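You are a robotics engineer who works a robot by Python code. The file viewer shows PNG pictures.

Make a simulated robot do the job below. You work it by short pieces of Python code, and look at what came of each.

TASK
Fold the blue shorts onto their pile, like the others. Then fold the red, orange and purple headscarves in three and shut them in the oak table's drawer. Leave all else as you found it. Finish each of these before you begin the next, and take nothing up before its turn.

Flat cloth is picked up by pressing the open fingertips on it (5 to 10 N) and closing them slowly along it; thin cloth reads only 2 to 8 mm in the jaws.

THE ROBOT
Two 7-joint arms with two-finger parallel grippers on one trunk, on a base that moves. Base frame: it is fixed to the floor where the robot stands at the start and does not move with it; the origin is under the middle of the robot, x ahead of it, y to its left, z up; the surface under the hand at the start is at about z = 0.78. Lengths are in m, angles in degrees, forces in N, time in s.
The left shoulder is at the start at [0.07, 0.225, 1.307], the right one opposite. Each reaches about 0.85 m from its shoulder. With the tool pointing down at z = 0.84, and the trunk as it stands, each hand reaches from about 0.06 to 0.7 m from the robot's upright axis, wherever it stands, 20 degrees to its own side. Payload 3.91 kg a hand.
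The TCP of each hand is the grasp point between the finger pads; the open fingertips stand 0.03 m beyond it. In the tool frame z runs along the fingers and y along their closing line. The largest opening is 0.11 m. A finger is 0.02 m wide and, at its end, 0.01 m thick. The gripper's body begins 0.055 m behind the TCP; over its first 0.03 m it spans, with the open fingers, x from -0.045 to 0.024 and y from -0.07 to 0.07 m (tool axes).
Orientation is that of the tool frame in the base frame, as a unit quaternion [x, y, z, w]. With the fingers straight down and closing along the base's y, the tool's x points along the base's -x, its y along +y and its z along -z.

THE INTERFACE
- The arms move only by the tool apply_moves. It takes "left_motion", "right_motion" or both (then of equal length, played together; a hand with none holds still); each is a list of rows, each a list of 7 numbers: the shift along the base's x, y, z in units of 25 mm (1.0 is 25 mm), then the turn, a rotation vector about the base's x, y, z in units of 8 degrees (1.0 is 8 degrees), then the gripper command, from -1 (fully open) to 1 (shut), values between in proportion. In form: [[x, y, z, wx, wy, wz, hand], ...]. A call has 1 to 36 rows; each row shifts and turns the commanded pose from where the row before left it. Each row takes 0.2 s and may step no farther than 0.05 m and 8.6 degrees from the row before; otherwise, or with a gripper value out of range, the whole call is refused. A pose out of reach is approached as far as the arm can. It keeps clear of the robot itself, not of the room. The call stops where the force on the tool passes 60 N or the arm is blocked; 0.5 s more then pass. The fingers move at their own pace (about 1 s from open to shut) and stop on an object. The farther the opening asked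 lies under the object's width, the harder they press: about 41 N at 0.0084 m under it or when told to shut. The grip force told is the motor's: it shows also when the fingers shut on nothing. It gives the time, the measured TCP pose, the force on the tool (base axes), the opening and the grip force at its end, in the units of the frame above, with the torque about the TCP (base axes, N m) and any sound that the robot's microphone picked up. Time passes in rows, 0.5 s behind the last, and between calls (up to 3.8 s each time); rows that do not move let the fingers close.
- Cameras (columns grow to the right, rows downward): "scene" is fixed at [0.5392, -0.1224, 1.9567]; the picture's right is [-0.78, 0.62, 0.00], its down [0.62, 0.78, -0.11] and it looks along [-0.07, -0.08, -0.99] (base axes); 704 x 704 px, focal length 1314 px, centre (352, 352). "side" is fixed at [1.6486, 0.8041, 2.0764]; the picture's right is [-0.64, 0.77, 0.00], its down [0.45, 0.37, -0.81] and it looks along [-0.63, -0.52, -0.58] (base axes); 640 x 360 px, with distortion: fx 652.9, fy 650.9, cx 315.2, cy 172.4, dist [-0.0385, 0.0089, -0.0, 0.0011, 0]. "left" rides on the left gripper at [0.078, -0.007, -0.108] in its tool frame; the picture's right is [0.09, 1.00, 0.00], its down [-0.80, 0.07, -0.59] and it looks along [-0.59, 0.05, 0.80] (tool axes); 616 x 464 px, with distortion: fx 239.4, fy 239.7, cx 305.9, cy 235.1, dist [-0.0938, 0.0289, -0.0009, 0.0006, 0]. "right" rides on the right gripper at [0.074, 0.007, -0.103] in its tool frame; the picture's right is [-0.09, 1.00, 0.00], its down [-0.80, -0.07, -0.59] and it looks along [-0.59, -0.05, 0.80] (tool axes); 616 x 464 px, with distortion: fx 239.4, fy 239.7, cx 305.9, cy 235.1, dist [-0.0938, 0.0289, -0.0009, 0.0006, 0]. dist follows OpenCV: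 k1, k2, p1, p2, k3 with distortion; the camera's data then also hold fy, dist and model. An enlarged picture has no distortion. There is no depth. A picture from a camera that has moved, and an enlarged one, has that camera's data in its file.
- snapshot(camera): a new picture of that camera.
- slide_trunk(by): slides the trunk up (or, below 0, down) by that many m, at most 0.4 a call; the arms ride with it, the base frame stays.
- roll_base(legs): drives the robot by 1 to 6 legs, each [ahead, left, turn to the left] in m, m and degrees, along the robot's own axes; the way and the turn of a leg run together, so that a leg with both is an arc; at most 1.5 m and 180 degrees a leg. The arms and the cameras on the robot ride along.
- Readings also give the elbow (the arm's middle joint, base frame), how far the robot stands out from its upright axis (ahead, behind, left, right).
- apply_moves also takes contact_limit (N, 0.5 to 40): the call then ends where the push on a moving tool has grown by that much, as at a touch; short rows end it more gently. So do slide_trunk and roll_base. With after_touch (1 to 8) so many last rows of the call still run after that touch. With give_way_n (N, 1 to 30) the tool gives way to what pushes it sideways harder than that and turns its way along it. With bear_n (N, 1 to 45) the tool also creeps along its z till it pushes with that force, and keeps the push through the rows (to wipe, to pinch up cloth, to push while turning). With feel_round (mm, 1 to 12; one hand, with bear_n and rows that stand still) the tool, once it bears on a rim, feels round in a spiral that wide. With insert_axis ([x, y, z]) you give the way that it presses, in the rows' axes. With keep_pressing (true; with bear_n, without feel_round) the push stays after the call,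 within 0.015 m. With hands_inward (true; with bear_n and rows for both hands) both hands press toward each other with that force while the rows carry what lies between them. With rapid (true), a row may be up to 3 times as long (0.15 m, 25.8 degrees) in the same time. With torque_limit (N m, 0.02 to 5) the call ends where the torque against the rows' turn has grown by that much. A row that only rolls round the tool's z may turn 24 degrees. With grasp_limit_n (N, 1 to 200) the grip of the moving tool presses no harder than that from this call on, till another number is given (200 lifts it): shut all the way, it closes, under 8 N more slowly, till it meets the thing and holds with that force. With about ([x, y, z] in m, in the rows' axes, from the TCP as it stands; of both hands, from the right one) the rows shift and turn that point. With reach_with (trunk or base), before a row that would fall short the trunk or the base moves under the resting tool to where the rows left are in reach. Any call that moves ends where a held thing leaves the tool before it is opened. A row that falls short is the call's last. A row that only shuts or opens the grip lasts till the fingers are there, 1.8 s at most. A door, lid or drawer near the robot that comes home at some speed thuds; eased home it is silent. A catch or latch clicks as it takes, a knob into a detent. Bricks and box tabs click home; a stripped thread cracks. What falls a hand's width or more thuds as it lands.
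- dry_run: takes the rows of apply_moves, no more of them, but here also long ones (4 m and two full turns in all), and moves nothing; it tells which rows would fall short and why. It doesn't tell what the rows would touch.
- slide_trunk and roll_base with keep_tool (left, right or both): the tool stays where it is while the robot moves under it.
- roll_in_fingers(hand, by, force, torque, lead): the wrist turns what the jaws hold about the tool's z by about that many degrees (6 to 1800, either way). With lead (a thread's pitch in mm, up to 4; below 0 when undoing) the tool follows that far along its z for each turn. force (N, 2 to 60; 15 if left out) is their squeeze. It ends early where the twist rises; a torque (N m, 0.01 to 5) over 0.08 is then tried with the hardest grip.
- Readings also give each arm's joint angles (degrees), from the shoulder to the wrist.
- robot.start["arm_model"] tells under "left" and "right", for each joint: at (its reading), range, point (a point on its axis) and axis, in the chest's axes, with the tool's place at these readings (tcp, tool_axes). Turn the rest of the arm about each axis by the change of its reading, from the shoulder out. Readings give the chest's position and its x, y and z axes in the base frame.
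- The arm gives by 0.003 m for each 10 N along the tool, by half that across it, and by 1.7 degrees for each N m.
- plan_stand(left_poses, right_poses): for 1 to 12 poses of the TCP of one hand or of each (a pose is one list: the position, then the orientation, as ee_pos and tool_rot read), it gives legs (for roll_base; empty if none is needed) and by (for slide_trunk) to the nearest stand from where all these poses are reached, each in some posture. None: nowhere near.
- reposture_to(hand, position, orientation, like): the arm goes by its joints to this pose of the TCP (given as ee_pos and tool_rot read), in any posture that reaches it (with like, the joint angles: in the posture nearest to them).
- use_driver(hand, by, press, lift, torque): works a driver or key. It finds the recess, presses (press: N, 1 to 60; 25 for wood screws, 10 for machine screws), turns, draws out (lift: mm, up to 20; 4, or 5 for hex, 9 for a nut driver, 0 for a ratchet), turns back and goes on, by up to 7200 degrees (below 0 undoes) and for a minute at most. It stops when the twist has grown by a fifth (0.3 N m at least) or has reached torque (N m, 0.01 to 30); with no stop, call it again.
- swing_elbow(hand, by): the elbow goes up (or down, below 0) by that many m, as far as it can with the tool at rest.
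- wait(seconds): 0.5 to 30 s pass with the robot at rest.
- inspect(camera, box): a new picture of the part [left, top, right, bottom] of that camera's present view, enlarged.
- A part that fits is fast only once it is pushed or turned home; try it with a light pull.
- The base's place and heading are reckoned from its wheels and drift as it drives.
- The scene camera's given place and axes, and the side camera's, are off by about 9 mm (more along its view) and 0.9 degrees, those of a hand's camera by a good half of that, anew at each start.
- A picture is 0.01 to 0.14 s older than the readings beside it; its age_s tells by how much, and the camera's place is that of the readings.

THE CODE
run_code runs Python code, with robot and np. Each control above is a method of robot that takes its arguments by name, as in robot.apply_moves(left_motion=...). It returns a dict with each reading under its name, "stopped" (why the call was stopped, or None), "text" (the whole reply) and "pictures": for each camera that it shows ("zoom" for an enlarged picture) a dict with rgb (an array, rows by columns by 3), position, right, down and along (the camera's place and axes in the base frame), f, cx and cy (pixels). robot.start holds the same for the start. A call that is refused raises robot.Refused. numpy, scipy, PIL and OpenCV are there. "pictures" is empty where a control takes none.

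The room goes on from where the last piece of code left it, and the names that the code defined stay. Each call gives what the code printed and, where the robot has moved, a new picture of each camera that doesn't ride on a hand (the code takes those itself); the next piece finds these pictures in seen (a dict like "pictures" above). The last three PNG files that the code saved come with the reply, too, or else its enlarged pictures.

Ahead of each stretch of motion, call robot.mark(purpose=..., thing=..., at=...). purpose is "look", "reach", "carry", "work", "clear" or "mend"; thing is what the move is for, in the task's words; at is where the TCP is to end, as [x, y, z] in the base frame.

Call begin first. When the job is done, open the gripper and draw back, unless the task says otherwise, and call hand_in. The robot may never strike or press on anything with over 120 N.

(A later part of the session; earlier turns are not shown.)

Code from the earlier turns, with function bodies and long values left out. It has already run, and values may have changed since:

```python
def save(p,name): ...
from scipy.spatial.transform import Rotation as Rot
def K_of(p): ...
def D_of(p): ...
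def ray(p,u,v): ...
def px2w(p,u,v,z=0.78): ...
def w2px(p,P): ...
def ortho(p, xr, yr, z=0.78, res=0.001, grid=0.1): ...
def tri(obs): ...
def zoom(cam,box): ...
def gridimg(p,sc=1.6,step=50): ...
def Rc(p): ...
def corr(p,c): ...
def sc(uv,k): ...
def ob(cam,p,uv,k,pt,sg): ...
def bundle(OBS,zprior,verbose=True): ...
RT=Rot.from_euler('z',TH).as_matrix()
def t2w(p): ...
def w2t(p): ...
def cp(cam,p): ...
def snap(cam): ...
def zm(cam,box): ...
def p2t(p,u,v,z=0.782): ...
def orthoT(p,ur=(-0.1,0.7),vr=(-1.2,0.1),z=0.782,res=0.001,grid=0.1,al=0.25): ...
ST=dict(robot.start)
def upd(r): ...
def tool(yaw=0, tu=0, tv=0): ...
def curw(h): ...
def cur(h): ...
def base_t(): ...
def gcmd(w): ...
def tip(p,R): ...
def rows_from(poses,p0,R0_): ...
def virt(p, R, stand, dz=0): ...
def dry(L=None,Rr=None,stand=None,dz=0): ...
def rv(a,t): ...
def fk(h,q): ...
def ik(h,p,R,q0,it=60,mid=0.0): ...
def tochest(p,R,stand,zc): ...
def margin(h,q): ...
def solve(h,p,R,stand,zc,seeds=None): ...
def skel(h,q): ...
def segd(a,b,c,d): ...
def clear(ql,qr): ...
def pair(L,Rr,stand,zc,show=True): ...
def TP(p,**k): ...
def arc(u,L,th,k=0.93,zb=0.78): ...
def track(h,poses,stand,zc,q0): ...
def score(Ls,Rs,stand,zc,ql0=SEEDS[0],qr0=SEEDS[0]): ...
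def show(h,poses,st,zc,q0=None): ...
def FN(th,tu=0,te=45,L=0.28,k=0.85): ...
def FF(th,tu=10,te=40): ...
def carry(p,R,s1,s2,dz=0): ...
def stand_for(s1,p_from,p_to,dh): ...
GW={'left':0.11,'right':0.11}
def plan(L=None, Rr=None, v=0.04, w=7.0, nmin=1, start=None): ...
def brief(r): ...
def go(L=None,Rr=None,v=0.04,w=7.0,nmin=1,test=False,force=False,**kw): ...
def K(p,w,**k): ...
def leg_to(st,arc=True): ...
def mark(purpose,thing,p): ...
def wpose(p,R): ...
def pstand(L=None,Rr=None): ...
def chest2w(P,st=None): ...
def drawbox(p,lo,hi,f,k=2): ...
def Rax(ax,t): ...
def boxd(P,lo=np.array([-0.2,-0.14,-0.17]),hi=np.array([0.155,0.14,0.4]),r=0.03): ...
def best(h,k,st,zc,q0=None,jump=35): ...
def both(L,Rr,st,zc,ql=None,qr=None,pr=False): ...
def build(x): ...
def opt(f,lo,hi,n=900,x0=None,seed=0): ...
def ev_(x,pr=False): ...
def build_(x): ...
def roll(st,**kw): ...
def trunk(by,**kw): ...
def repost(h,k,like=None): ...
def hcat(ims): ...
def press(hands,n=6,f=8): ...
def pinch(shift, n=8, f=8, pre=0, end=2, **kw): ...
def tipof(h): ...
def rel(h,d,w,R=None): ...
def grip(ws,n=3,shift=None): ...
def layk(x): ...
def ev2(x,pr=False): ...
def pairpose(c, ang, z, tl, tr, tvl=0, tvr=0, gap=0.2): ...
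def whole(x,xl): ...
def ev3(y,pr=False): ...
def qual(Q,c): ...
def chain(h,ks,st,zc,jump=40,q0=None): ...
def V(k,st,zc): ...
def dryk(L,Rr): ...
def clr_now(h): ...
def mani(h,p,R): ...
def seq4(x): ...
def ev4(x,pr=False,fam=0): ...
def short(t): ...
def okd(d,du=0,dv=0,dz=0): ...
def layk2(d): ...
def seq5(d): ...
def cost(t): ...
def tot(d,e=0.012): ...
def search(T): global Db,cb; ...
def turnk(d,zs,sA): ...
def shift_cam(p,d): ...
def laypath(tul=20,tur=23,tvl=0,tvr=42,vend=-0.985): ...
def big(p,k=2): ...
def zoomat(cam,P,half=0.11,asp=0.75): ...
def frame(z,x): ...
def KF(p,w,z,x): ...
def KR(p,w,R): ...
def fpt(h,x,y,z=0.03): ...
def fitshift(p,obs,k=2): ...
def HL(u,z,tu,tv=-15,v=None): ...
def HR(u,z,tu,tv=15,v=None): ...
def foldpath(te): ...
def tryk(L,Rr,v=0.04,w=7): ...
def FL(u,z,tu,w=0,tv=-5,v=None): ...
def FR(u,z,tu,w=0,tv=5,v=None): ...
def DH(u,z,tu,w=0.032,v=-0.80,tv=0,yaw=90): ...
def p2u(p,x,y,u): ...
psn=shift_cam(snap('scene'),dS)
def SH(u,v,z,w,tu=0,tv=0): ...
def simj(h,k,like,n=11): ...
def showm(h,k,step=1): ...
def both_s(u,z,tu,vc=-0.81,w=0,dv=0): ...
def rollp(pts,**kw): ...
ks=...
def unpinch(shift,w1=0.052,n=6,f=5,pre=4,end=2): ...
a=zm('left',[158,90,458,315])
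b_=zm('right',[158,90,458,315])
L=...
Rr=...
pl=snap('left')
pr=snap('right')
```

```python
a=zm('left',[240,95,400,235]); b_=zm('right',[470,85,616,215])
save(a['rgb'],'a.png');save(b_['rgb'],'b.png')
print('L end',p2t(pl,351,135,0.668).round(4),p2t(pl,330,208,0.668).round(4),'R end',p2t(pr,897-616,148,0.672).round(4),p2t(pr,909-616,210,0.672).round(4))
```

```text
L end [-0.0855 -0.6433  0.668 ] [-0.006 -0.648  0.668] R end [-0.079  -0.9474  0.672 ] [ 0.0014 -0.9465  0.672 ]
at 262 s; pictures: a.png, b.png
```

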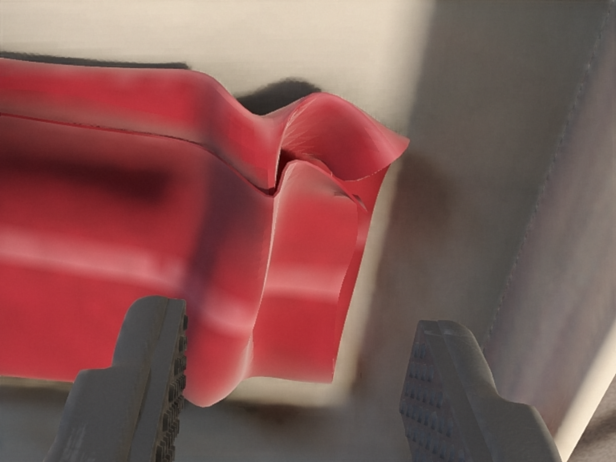

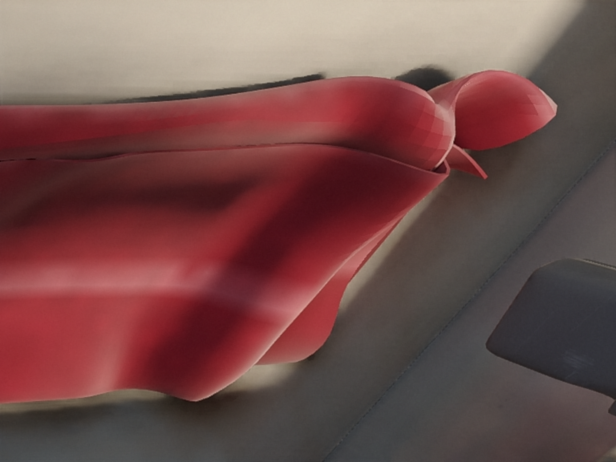

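```python
for o in ([(a,272,193),(b_,447,172)],[(a,409,141),(b_,557,108)],[(a,333,382),(b_,316,352)],[(a,205,406),(b_,198,400)],[(a,366,209),(b_,487,178)],[(pl,40,193),(pr,909-616,210)]):
    X,e=tri(o);print(w2t(X).round(4),e)
print('inner foot',p2t(a,190,250,0.668).round(4),'outer foot',p2t(a,268,280,0.667).round(4),'top end',p2t(a,340,290,0.667).round(4))
```

```text
[-0.0768 -0.6758  0.6848] [array([-0.3,  2.5]), array([ 0.7, -2.4])]
[-0.0849 -0.6431  0.6706] [array([-1.1,  6. ]), array([ 2.5, -5.8])]
[-0.0037 -0.6491  0.6675] [array([ 0.1, -1.9]), array([0.1, 1.9])]
[ 0.003  -0.6902  0.6778] [array([-0.1,  1.1]), array([-0.1, -1.1])]
[-0.0685 -0.6509  0.6745] [array([-0.5,  3.9]), array([ 1.2, -3.8])]
[-0.007  -0.9454  0.6795] [array([0.1, 1.2]), array([-0.1, -1. ])]
inner foot [-0.0487 -0.6965  0.668 ] outer foot [-0.0402 -0.6738  0.667 ] top end [-0.0388 -0.6524  0.667 ]
at 262 s; pictures: none, as the robot has not moved
```

```python
def unpinch(shift,w1=0.052,n=6,f=8,pre=5,end=1):
    mo={}
    for h,d in shift.items():
        dd=RT@np.array(d,float)/0.025/n;w0=GW[h]
        mo[h+'_motion']=[[0,0,0,0,0,0,gcmd(w0) if w0>0 else 1.0]]*pre+[[float(dd[0]),float(dd[1]),float(dd[2]),0,0,0,gcmd(max(0.013,w0+(w1-w0)*(i+1)/n))] for i in range(n)]+[[0,0,0,0,0,0,gcmd(w1)]]*end
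        GW[h]=w1
    r=upd(robot.apply_moves(**mo,bear_n=f));brief(r);return r
mark('mend','red headscarf',(-0.052,-0.675,0.698))
r=go([SH(-0.052,-0.686,0.695,0.042,tu=13),SH(-0.046,-0.687,0.6725,0.042,tu=13)],None,v=0.02)
r=unpinch({'left':[0,0.012,0]},w1=0.066,n=5,f=9,pre=5,end=2)
a=zm('left',[158,90,458,315]);save(a['rgb'],'a.png')
```

```text
t 263.2 stopped: None
  left tip [-0.0463 -0.687   0.6722] z [ 0.22  0.   -0.98] y [-0.  1.  0.] F [-0.1, -1.0, 3.0] w 0.0426 gf 0.0 q [68.0, 26.8, -112.9, 82.5, -46.6, -25.9, 142.2]
  right tip [-0.0779 -0.9304  0.7595] z [ 0.21  0.   -0.98] y [0. 1. 0.] F [2.0, -0.4, -1.3] w 0.0525 gf 0.0 q [77.4, 34.4, -110.6, 101.8, -59.1, -26.7, 153.9]
  base [-0.524 -0.804  0.025] chest z 1.2344
   left joints allow a turn about the tool's z of : [330.0, -190.0]
t 265.7 stopped: None
  left tip [-0.0432 -0.6765  0.665 ] z [ 0.22  0.   -0.97] y [-0.  1.  0.] F [2.7, -5.6, 10.0] w 0.0663 gf 0.2 q [67.3, 27.6, -113.1, 81.1, -45.1, -25.3, 140.2]
  right tip [-0.0781 -0.9302  0.76  ] z [ 0.21  0.   -0.98] y [0. 1. 0.] F [2.5, -0.5, -1.0] w 0.0525 gf 0.1 q [77.4, 34.3, -110.5, 101.7, -59.1, -26.6, 153.9]
  base [-0.524 -0.805  0.025] chest z 1.2344
   left_mean force : [2.82, -5.43, 9.86]
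   right_mean force : [2.46, -0.47, -1.1]
   left joints allow a turn about the tool's z of : [330.0, -190.0]
at 266 s; pictures: scene, side, a.png
```

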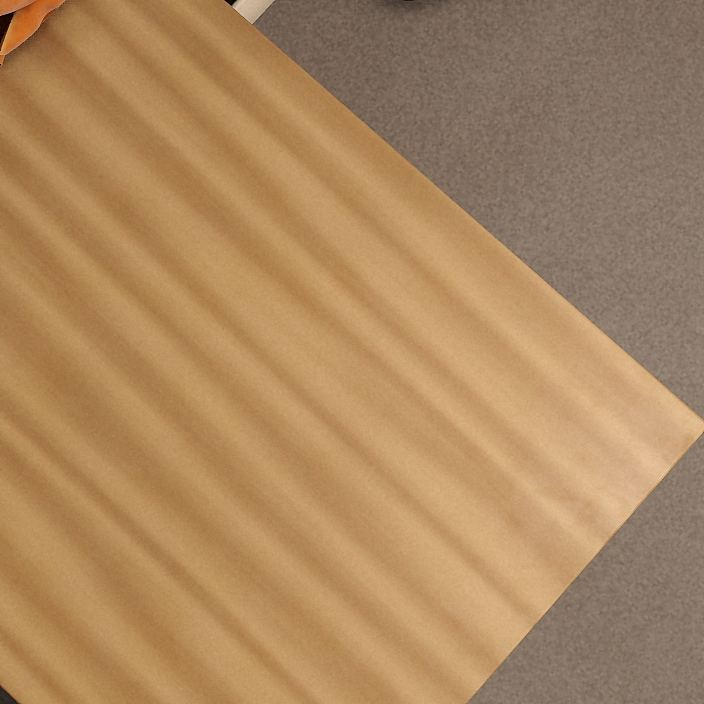

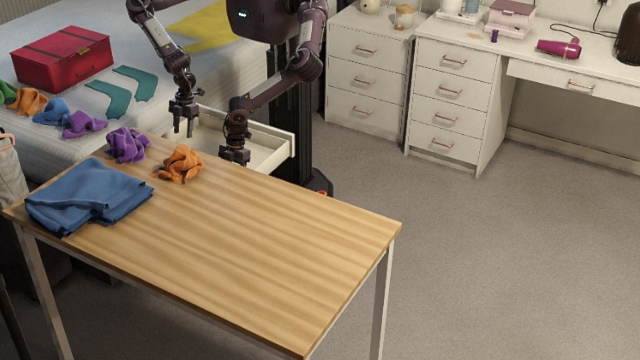

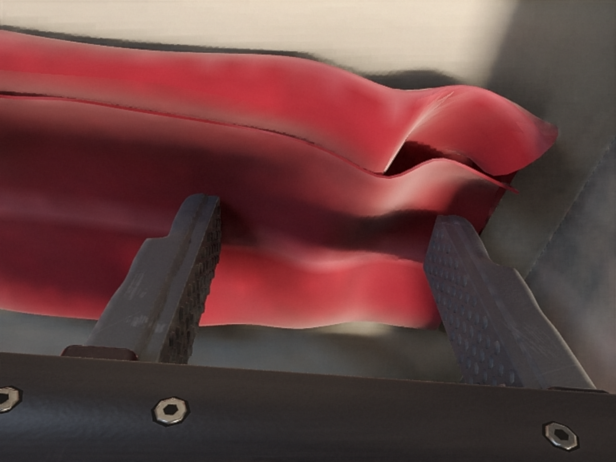

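```python
mark('reach','orange headscarf',(0.04,-0.86,0.95))
L=[SH(-0.052,-0.678,0.70,0.064,tu=13),SH(-0.065,-0.675,0.79,0.05,tu=13),K([-0.02,-0.66,0.87],0.04,yaw=-15,tu=15),K([0.05,-0.655,0.90],0.036,yaw=-45,tu=15,tv=-5)]
Rr=[SH(-0.078,-0.928,0.80,0.05,tu=12),K([-0.05,-0.915,0.86],0.045,yaw=12,tu=14),K([0.0,-0.89,0.90],0.04,yaw=25,tu=15),K([0.05,-0.87,0.915],0.036,yaw=45,tu=15,tv=5)]
r=go(L,Rr,v=0.035)
pl=snap('left');pr=snap('right')
save(np.concatenate([pl['rgb'],pr['rgb']],1),'a.png')
z1=zoomat('side',(0.13,-0.78,0.81),0.12);save(z1['rgb'],'b.png')
```

```text
t 269.7 stopped: None
  left tip [ 0.0494 -0.6533  0.8971] z [ 0.26 -0.09 -0.96] y [0.69 0.71 0.11] F [0.3, -1.0, 1.8] w 0.0361 gf 0.1 q [93.4, 38.2, -104.9, 91.7, -63.7, -6.6, 97.9]
  right tip [ 0.0498 -0.8703  0.915 ] z [ 0.26  0.08 -0.96] y [-0.7   0.71 -0.13] F [0.9, 0.5, 0.1] w 0.0354 gf 0.0 q [95.6, 23.9, -104.7, 87.2, -66.6, -5.8, 107.9]
  base [-0.524 -0.804  0.025] chest z 1.2375
   left joints allow a turn about the tool's z of : [290.0, -80.0]
   right joints allow a turn about the tool's z of : [70.0, -300.0]
at 270 s; pictures: scene, side, a.png, b.png
```

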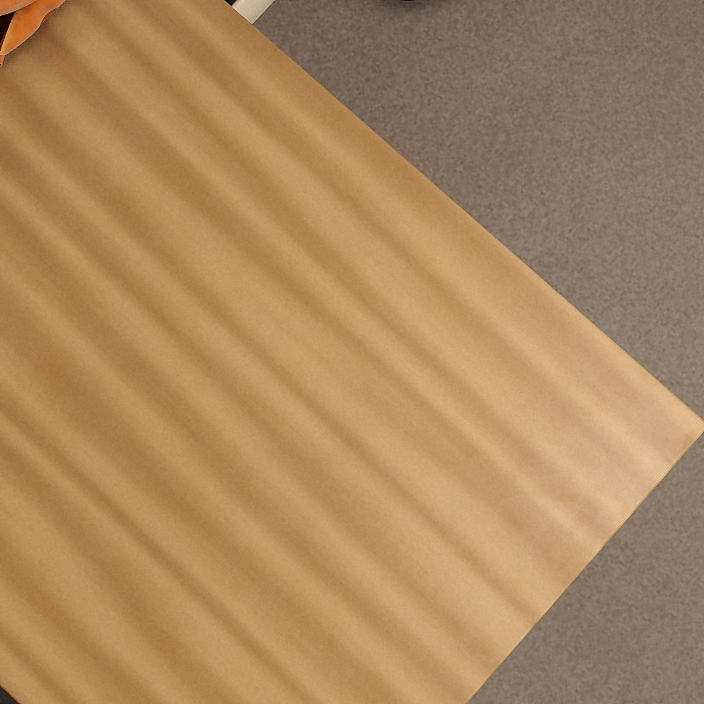

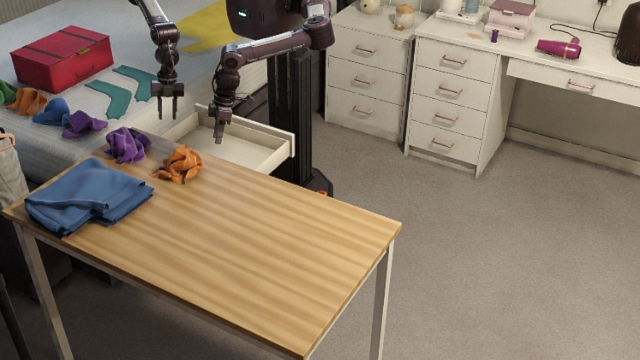

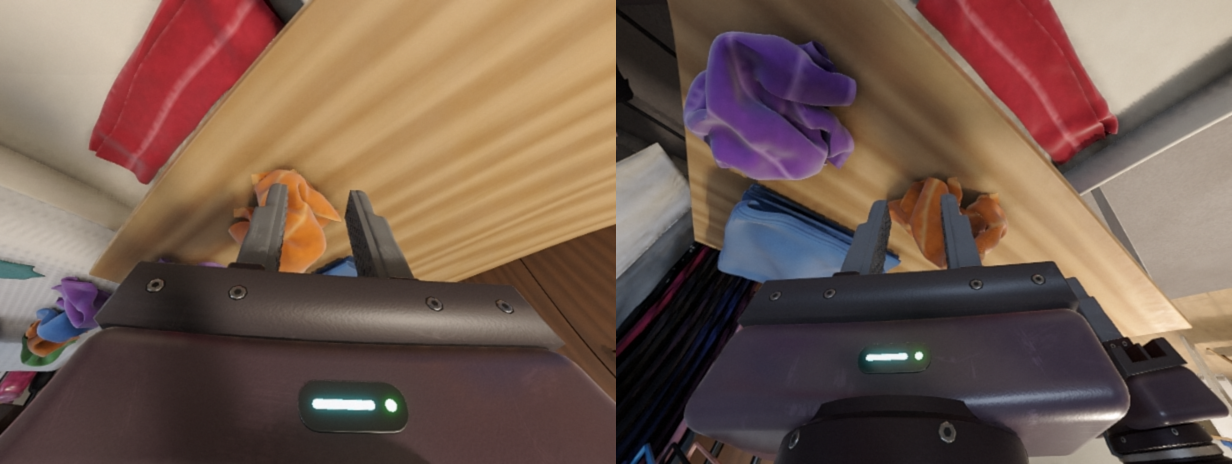

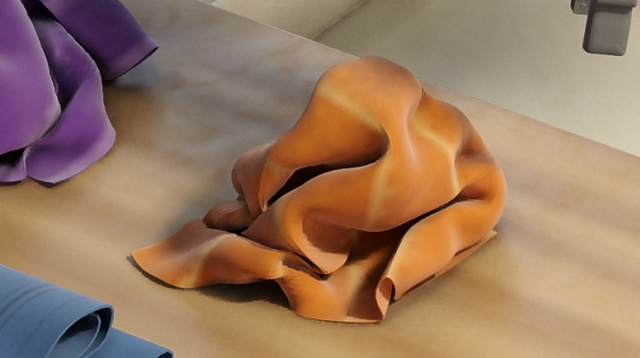

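```python
a=zm('left',[215,155,365,280]); b_=zm('right',[260,160,410,285])
save(np.concatenate([a['rgb'],b_['rgb']],1),'a.png')
z0=zm('scene',[0,0,120,120]);save(z0['rgb'],'b.png')
c_=zm('right',[55,15,255,195]);save(c_['rgb'],'c.png')
```

```text
at 270 s; pictures: a.png, b.png, c.png
```

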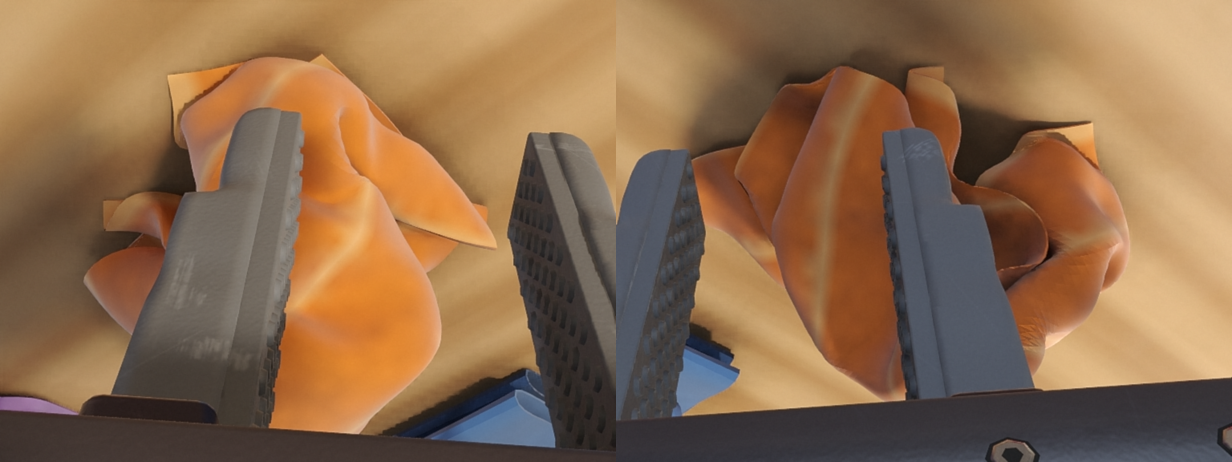

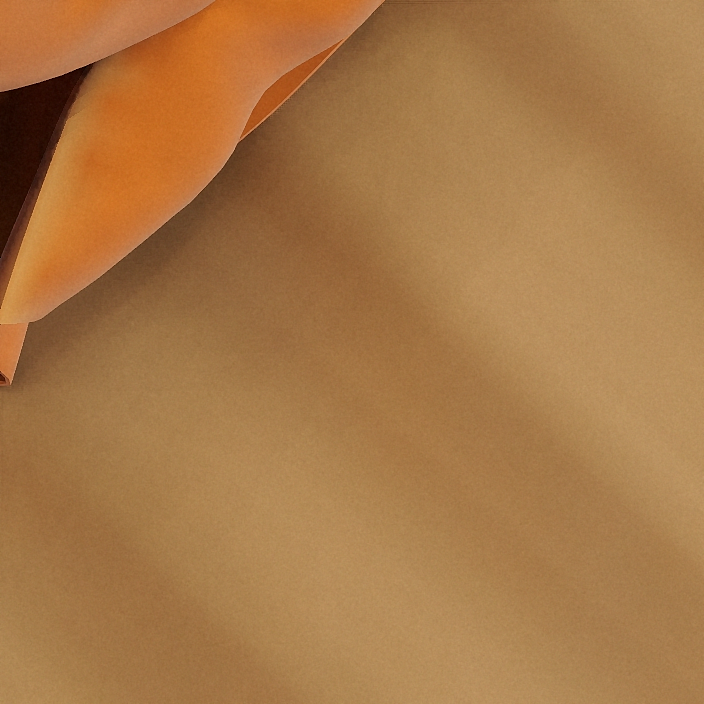

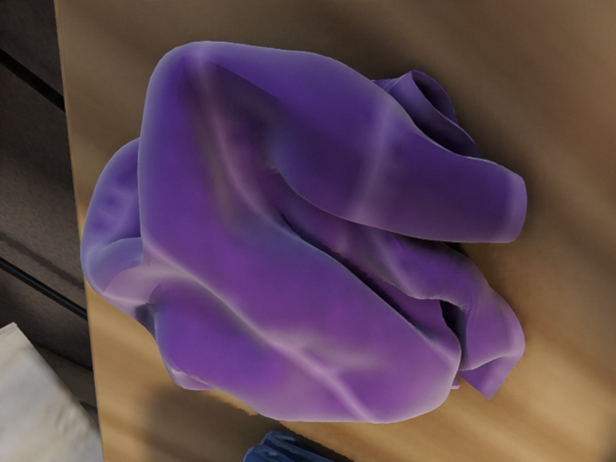

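```python
X,e=tri([(a,168,76),(b_,1092-616,122)]);A_=w2t(X);print('A',A_.round(4),e)
B_=p2t(a,322,55,0.782);print('B by left',B_.round(4),'B by side',p2t(z1,497,233,0.782).round(4))
print('fold tip by left',p2t(a,488,207,0.783).round(4),'side',p2t(z1,378,322,0.782).round(4))
dS2=(B_-p2t(z1,497,233,0.782));print('shift',dS2.round(4))
q=shift_cam(z1,dS2)
for nm,x,y,zz in [('C',130,254,0.784),('e1',150,275,0.782),('e2',180,288,0.783),('e3',230,284,0.795),('e4',275,279,0.797),('e5',300,315,0.783),('f1',165,240,0.783),('f2',192,220,0.79),('f3',235,232,0.795)]:
    print(nm,p2t(q,x,y,zz).round(4))
save(orthoT(q,(0.0,0.3),(-0.95,-0.62),0.785,0.0005,0.05),'a.png')
save(orthoT(b_,(0.0,0.3),(-0.95,-0.62),0.785,0.0005,0.05),'b.png')
```

```text
A [ 0.0626 -0.7396  0.7792] [array([1.1, 1.3]), array([ 1. , -0.9])]
B by left [ 0.0872 -0.6983  0.782 ] B by side [ 0.0916 -0.7025  0.782 ]
fold tip by left [ 0.1783 -0.6974  0.783 ] side [ 0.182  -0.7059  0.782 ]
shift [-0.0044  0.0042  0.    ]
C [ 0.1975 -0.8441  0.784 ]
e1 [ 0.2042 -0.8254  0.782 ]
e2 [ 0.2061 -0.804   0.783 ]
e3 [ 0.2028 -0.7725  0.795 ]
e4 [ 0.1903 -0.7541  0.797 ]
e5 [ 0.1935 -0.7377  0.783 ]
f1 [ 0.1782 -0.8383  0.783 ]
f2 [ 0.165  -0.8308  0.79  ]
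f3 [ 0.1672 -0.7999  0.795 ]
at 270 s; pictures: a.png, b.png
```

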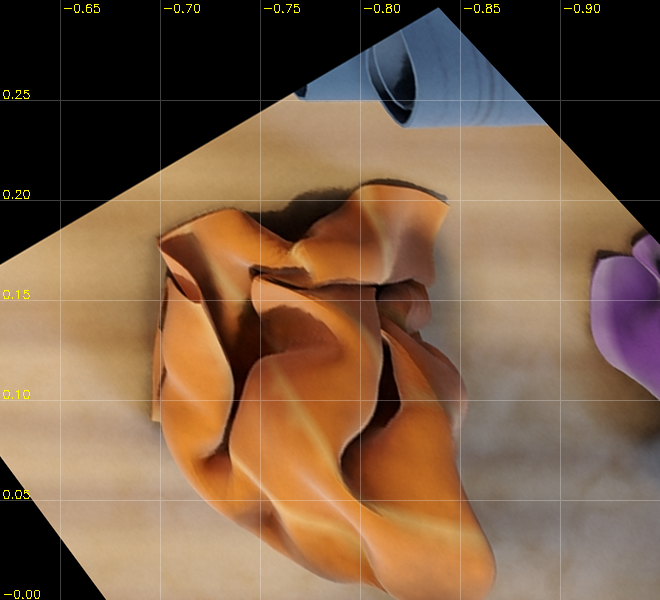

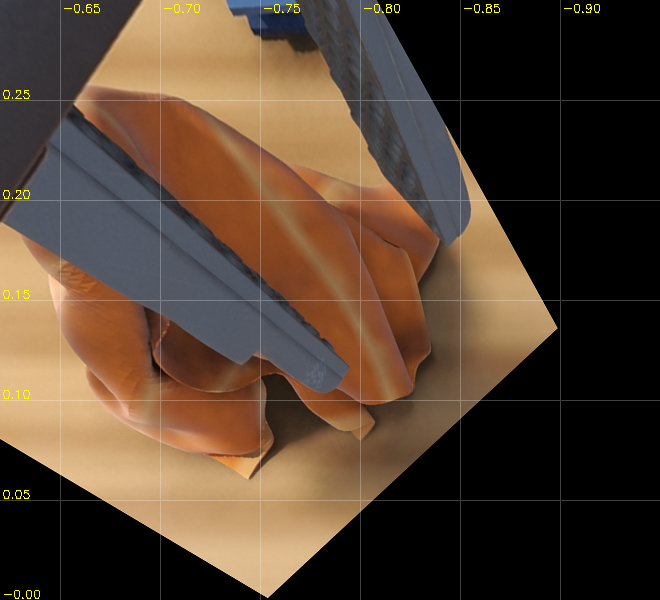

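```python
zc0=ST['chest position'][2]
st3=(-0.44,-0.62,0)
Rk=[K([0.165,-0.75,0.905],0.045,yaw=110,tu=12,tv=3),K([0.19,-0.815,0.85],0.048,yaw=178,tu=8),K([0.19,-0.815,0.785],0.048,yaw=180,tu=6)]
Rup=[K([0.17,-0.80,0.95],0,yaw=165,tu=18,tv=5),K([0.12,-0.72,1.15],0,yaw=140,tu=38,tv=22)]
print(tryk(None,[V(k,st3,zc0) for k in Rk]))
print(tryk(None,[V(k,st3,zc0) for k in Rk+Rup],v=0.048,w=8.3))
print(len(plan(None,[V(k,st3,zc0) for k in Rk+Rup],0.048,8.3)['right']))
```

```text
every row is in reach
every row is in reach
34
at 270 s; pictures: scene, side
```

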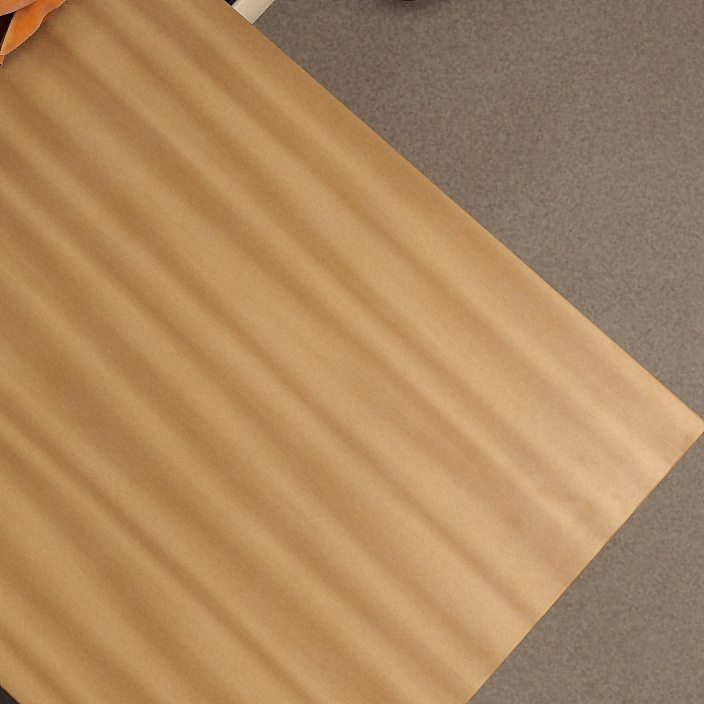

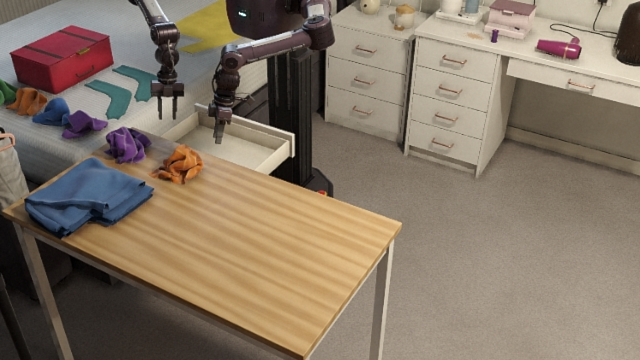

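```python
mark('reach','orange headscarf',(0.187,-0.815,0.85))
roll(st3)
r=go(None,[K([0.17,-0.755,0.905],0.045,yaw=115,tu=12,tv=3),K([0.194,-0.816,0.835],0.048,yaw=180,tu=6)])
pr=snap('right');b_=zm('right',[188,70,428,250])
save(b_['rgb'],'a.png')
z1=zoomat('side',(0.17,-0.8,0.81),0.1);save(z1['rgb'],'b.png')
save(orthoT(b_,(0.1,0.25),(-0.9,-0.72),0.784,0.00025,0.02),'c.png')
```

```text
t 271.9 stopped: None
  left tip [ 0.1324 -0.4695  0.8965] z [ 0.25 -0.09 -0.96] y [0.69 0.71 0.11] F [2.1, 0.1, 2.1] w 0.0361 gf 0.1 q [93.3, 38.2, -104.9, 91.8, -63.7, -6.7, 97.9]
  right tip [ 0.1331 -0.6857  0.9147] z [ 0.26  0.08 -0.96] y [-0.69  0.71 -0.13] F [-1.1, -0.3, -0.2] w 0.0354 gf 0.0 q [95.6, 24.0, -104.7, 87.2, -66.6, -5.8, 108.0]
  base [-0.441 -0.621  0.125] chest z 1.2375
t 276.7 stopped: None
  left tip [ 0.1326 -0.47    0.8968] z [ 0.25 -0.09 -0.96] y [0.69 0.71 0.11] F [1.4, -0.9, 2.6] w 0.0361 gf 0.1 q [93.3, 38.2, -104.9, 91.8, -63.7, -6.8, 97.9]
  right tip [ 0.194  -0.8164  0.8354] z [ 0.1  -0.   -0.99] y [ 0. -1.  0.] F [0.0, -2.3, -0.9] w 0.0484 gf 0.1 q [93.9, 18.8, -125.1, 58.4, -57.5, 16.0, -44.9]
  base [-0.441 -0.621  0.125] chest z 1.2378
   right joints allow a turn about the tool's z of : [250.0, -140.0]
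at 277 s; pictures: scene, side, a.png, b.png, c.png
```

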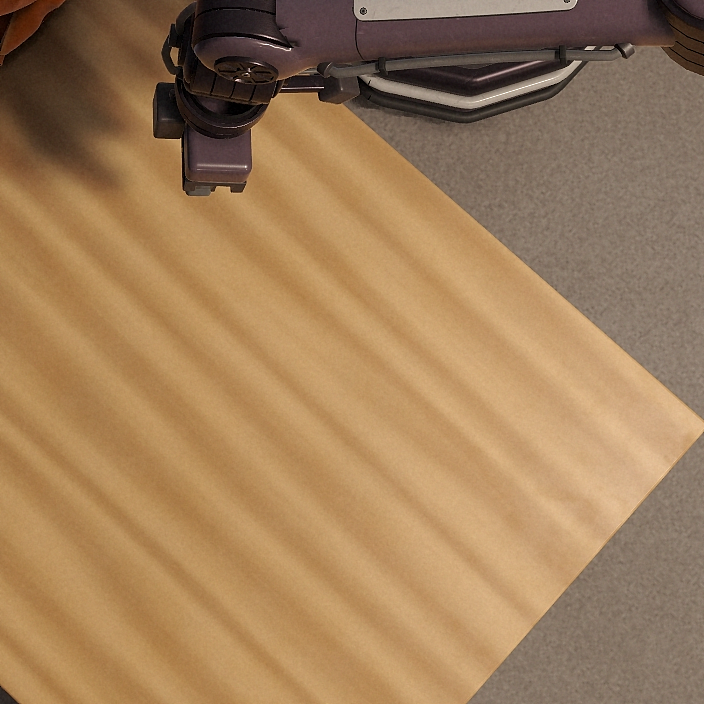

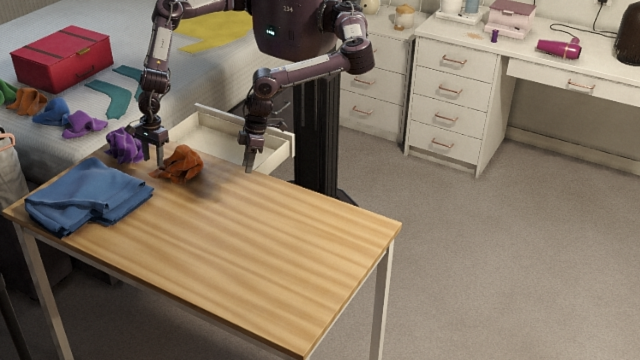

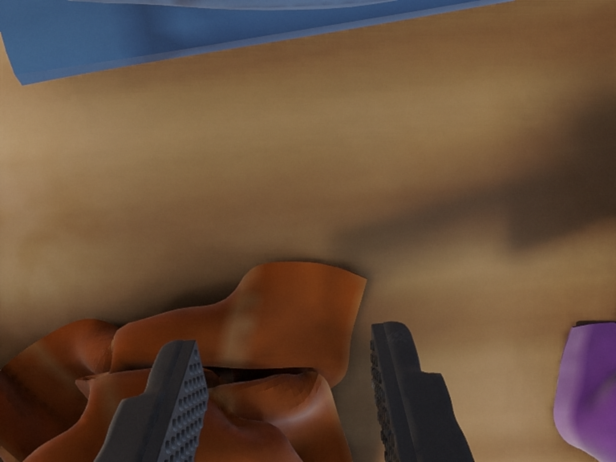

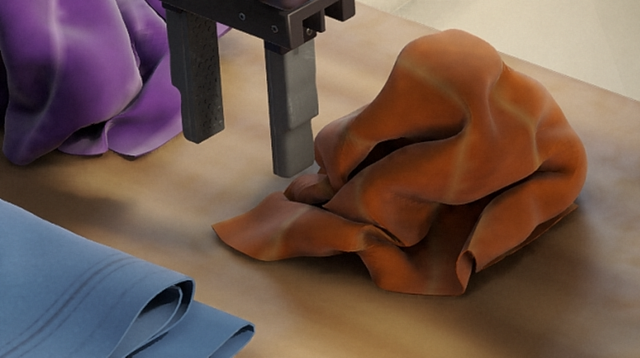

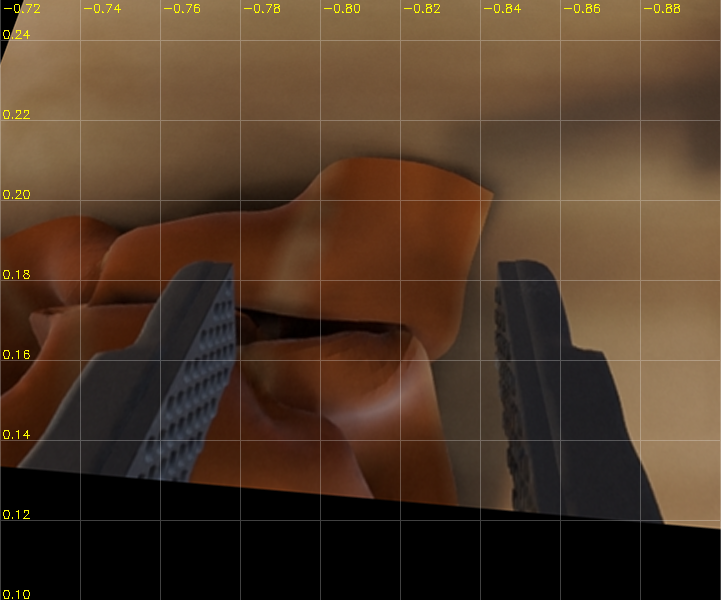

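```python
mark('reach','orange headscarf',(0.192,-0.80,0.812))
r=go(None,[K([0.193,-0.811,0.80],0.044,yaw=180,tu=3),K([0.192,-0.811,0.7865],0.044,yaw=180,tu=2)],v=0.02)
if r is not None:
    r=pinch({'right':[0,0.012,0]},n=8,pre=4,end=2,f=9)
b_=zm('right',[188,110,428,290]);save(b_['rgb'],'a.png')
z1=zoomat('side',(0.17,-0.8,0.81),0.1);save(z1['rgb'],'b.png')
```

```text
t 278.5 stopped: None
  left tip [ 0.1325 -0.4701  0.8968] z [ 0.25 -0.09 -0.96] y [0.69 0.71 0.11] F [1.3, -0.8, 2.3] w 0.0361 gf 0.1 q [93.9, 38.3, -104.6, 92.1, -64.4, -6.4, 98.2]
  right tip [ 0.1925 -0.8109  0.7861] z [ 0.04 -0.   -1.  ] y [-0. -1.  0.] F [0.1, 1.3, -0.4] w 0.0434 gf 0.0 q [86.1, 12.5, -124.2, 45.0, -59.0, 19.2, -50.0]
  base [-0.441 -0.621  0.125] chest z 1.2316
   right joints allow a turn about the tool's z of : [260.0, -140.0]
t 281.5 stopped: None
  left tip [ 0.1322 -0.47    0.8971] z [ 0.25 -0.09 -0.96] y [0.69 0.71 0.11] F [0.8, 0.3, 2.8] w 0.0361 gf 0.0 q [93.9, 38.2, -104.6, 91.9, -64.3, -6.3, 98.1]
  right tip [ 0.1949 -0.8003  0.7818] z [ 0.05  0.   -1.  ] y [-0. -1. -0.] F [2.2, -2.6, 8.7] w 0.0023 gf 15.2 q [85.0, 10.3, -124.3, 42.2, -58.7, 19.9, -50.0]
  base [-0.441 -0.621  0.125] chest z 1.2317
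   left_mean force : [0.84, 0.27, 2.83]
   right_mean force : [2.2, -2.57, 8.93]
   right joints allow a turn about the tool's z of : [260.0, -140.0]
at 282 s; pictures: scene, side, a.png, b.png
```

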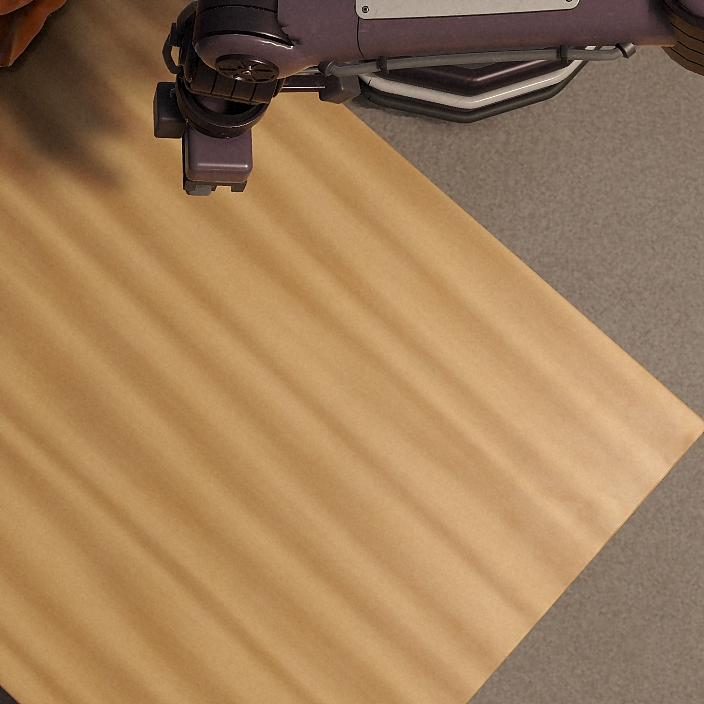

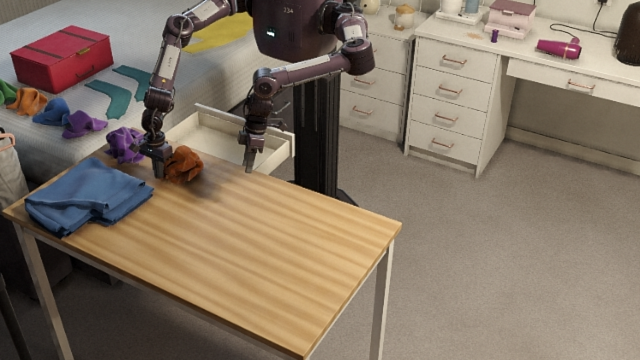

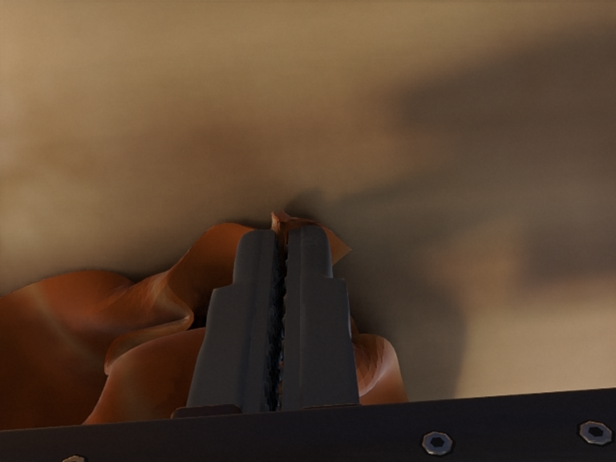

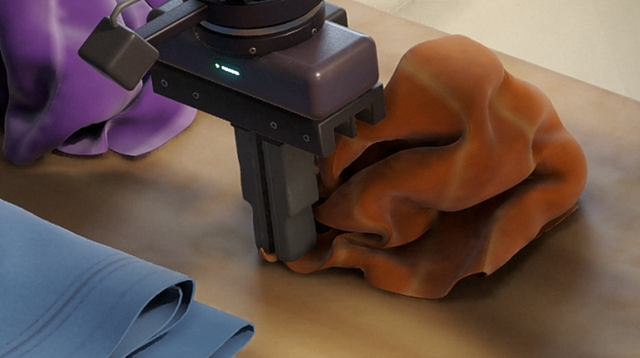

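```python
b=base_t();zc0=ST['chest position'][2]
def LH(p,az,el=0,w=0.034,roll=0):
    # left hand pointing along azimuth az (deg), el below level, camera below
    z=np.array([np.cos(np.radians(az))*np.cos(np.radians(el)),np.sin(np.radians(az))*np.cos(np.radians(el)),-np.sin(np.radians(el))])
    R=frame(z,[0,0,-1.0]) if el<80 else None
    R=Rot.from_rotvec(np.radians(roll)*z).as_matrix()@R
    return KR(p,w,R)
zc1=1.33
def ab(du,dv,z): return [b[0]+du,b[1]+dv,z]
for ah,zt in ((0.50,1.29),(0.55,1.29),(0.55,1.25)):
    Rk=[K([0.175,-0.79,0.98],0,yaw=170,tu=12,tv=6),K([0.14,-0.75,1.13],0,yaw=153,tu=23,tv=17),K(ab(ah,-0.07,zt),0,yaw=135,tu=32,tv=27)]
    Lk=[LH([0.09,-0.48,1.0],-45,52),LH([0.04,-0.52,1.0],-45,30),LH(ab(ah-0.12,0.05,zt-0.28),-45,8)]
    s=tuple(b)
    print(ah,zt,tryk([V(k,s,zc1) for k in Lk],[V(k,s,zc1) for k in Rk])[:400])
    # later poses, seen from the same stand
    Lk2=[LH(ab(ah-0.02,-0.05,zt-0.28),-45,8),K(ab(0.62,0.10,1.10),0,yaw=-65,tu=50,tv=-35),K(ab(0.65,0.14,1.15),0,yaw=-90,tu=38,tv=-20)]
    Rk2=[Rk[-1],K(ab(0.6,-0.11,1.23),0,yaw=112,tu=35,tv=24),K(ab(0.65,-0.14,1.15),0,yaw=90,tu=38,tv=20)]
    print('   ',tryk([V(k,s,zc1) for k in Lk+Lk2],[V(k,s,zc1) for k in Rk+Rk2],v=0.048,w=8.3)[:400])
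```

```text
0.5 1.29 every row is in reach
    every row is in reach
0.55 1.29 every row is in reach
    every row is in reach
0.55 1.25 every row is in reach
    every row is in reach
at 282 s; pictures: scene, side
```

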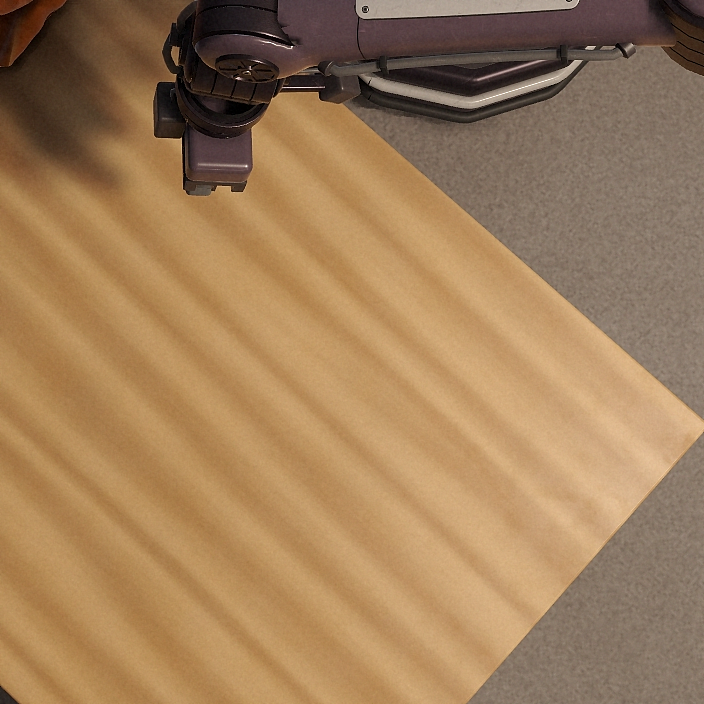

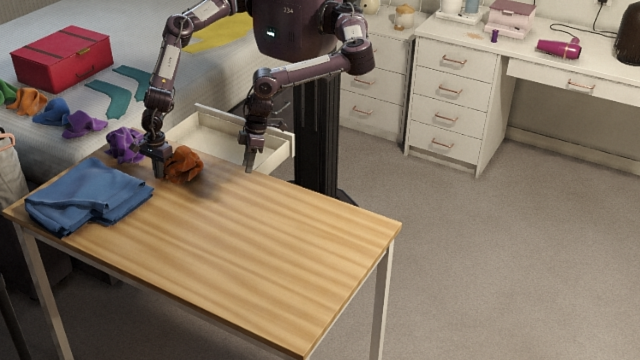

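```python
ah,zt=0.55,1.28
mark('carry','orange headscarf',(0.36,-0.44,1.30))
trunk(1.33-ST['chest position'][2])
Rk=[K([0.175,-0.79,0.98],0,yaw=170,tu=12,tv=6),K([0.145,-0.75,1.13],0,yaw=153,tu=23,tv=17),K(ab(ah,-0.07,zt),0,yaw=135,tu=32,tv=27)]
Lk=[LH([0.09,-0.48,1.0],-45,52),LH([0.04,-0.52,1.0],-45,30),LH(ab(ah-0.13,0.06,zt-0.28),-45,8)]
r=go(Lk,Rk,v=0.035)
pl=snap('left');pr=snap('right')
save(np.concatenate([pl['rgb'],pr['rgb']],1),'a.png')
z1=zoomat('side',(0.11,-0.69,1.05),0.4);save(z1['rgb'],'b.png')
```

```text
t 283.2 stopped: None
  left tip [ 0.1331 -0.4698  0.9939] z [ 0.25 -0.09 -0.96] y [0.69 0.71 0.11] F [0.3, -1.0, 2.0] w 0.0361 gf 0.1 q [93.9, 38.4, -104.4, 92.2, -64.5, -6.4, 98.2]
  right tip [ 0.1943 -0.7981  0.8748] z [ 0.04  0.   -1.  ] y [ 0. -1. -0.] F [0.9, 1.4, -1.5] w 0.0023 gf 15.8 q [84.7, 10.0, -124.5, 42.0, -58.6, 20.1, -49.8]
  base [-0.441 -0.621  0.125] chest z 1.3289
t 286.9 stopped: None
  left tip [-0.022 -0.561  1.001] z [ 0.7  -0.7  -0.14] y [ 0.71  0.71 -0.  ] F [-0.7, -0.5, 4.4] w 0.0333 gf 0.1 q [48.5, 63.5, -116.5, 120.8, 45.2, -0.5, 45.4]
  right tip [ 0.1075 -0.6924  1.2815] z [ 0.51  0.43 -0.75] y [-0.51 -0.55 -0.66] F [0.7, 1.0, -1.6] w 0.0023 gf 14.9 q [113.8, 48.5, -84.7, 111.0, -67.7, 4.7, 24.4]
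  base [-0.441 -0.621  0.125] chest z 1.3299
   left joints allow a turn about the tool's z of : [220.0, -130.0]
   right joints allow a turn about the tool's z of : [150.0, -200.0]
at 289 s; pictures: scene, side, a.png, b.png
```

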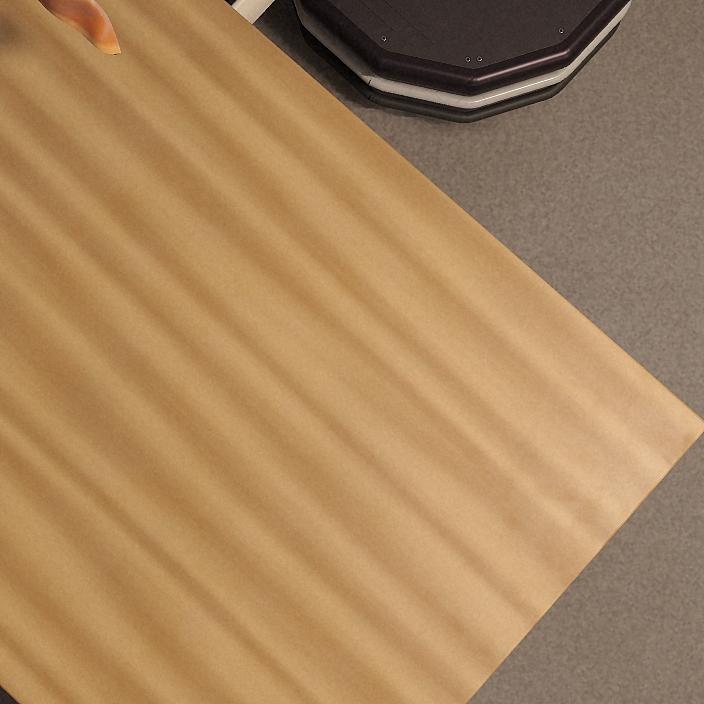

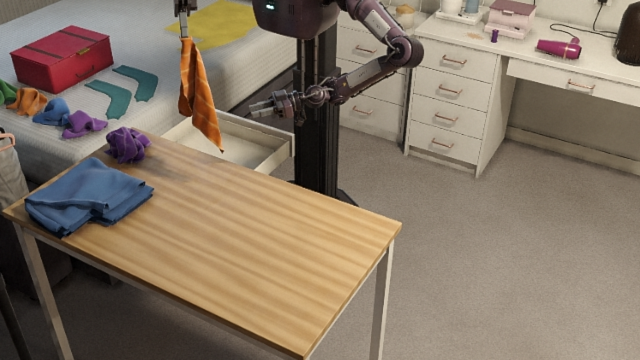

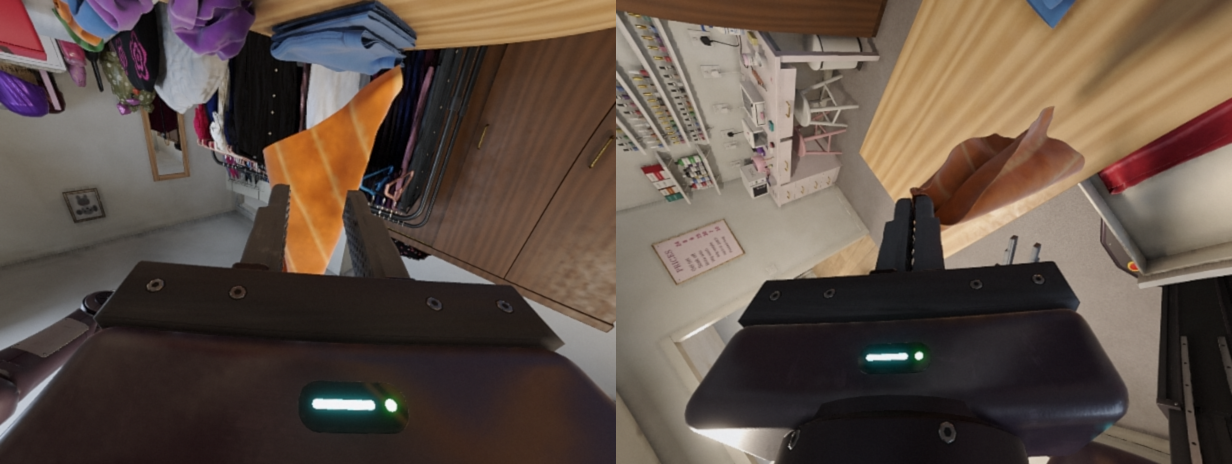

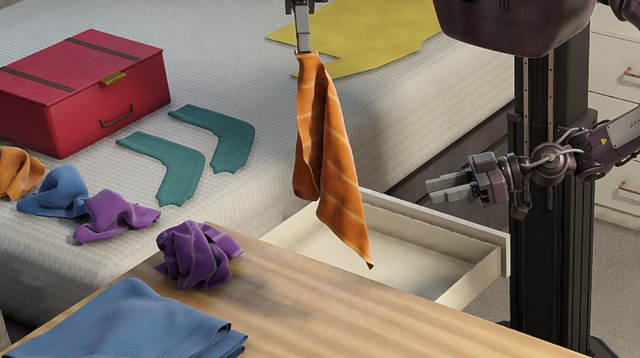

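```python
mark('carry','orange headscarf',(0.34,-0.44,1.30))
r=rollp([(-0.42,-0.42,0),(-0.185,-0.36,0)])
def views(P=(0.36,-0.43,1.05),half=0.33):
    global pl,pr,z1,psn
    pl=snap('left');pr=snap('right');z1=zoomat('side',P,half);psn=snap('scene')
    save(np.concatenate([pl['rgb'],pr['rgb']],1),'a.png');save(z1['rgb'],'b.png')
views()
```

```text
t 294.1 stopped: None
  left tip [ 0.2382 -0.2975  1.0013] z [ 0.7  -0.7  -0.14] y [ 0.7   0.71 -0.  ] F [-0.9, -0.9, 4.3] w 0.0333 gf 0.1 q [48.6, 63.6, -116.5, 120.9, 45.2, -0.5, 45.4]
  right tip [ 0.3676 -0.4283  1.2805] z [ 0.51  0.43 -0.75] y [-0.52 -0.54 -0.66] F [-0.3, 0.0, -2.2] w 0.0023 gf 14.9 q [113.7, 48.4, -84.7, 111.1, -67.8, 4.3, 25.0]
  base [-0.181 -0.359  0.025] chest z 1.3299
at 297 s; pictures: scene, side, a.png, b.png
```

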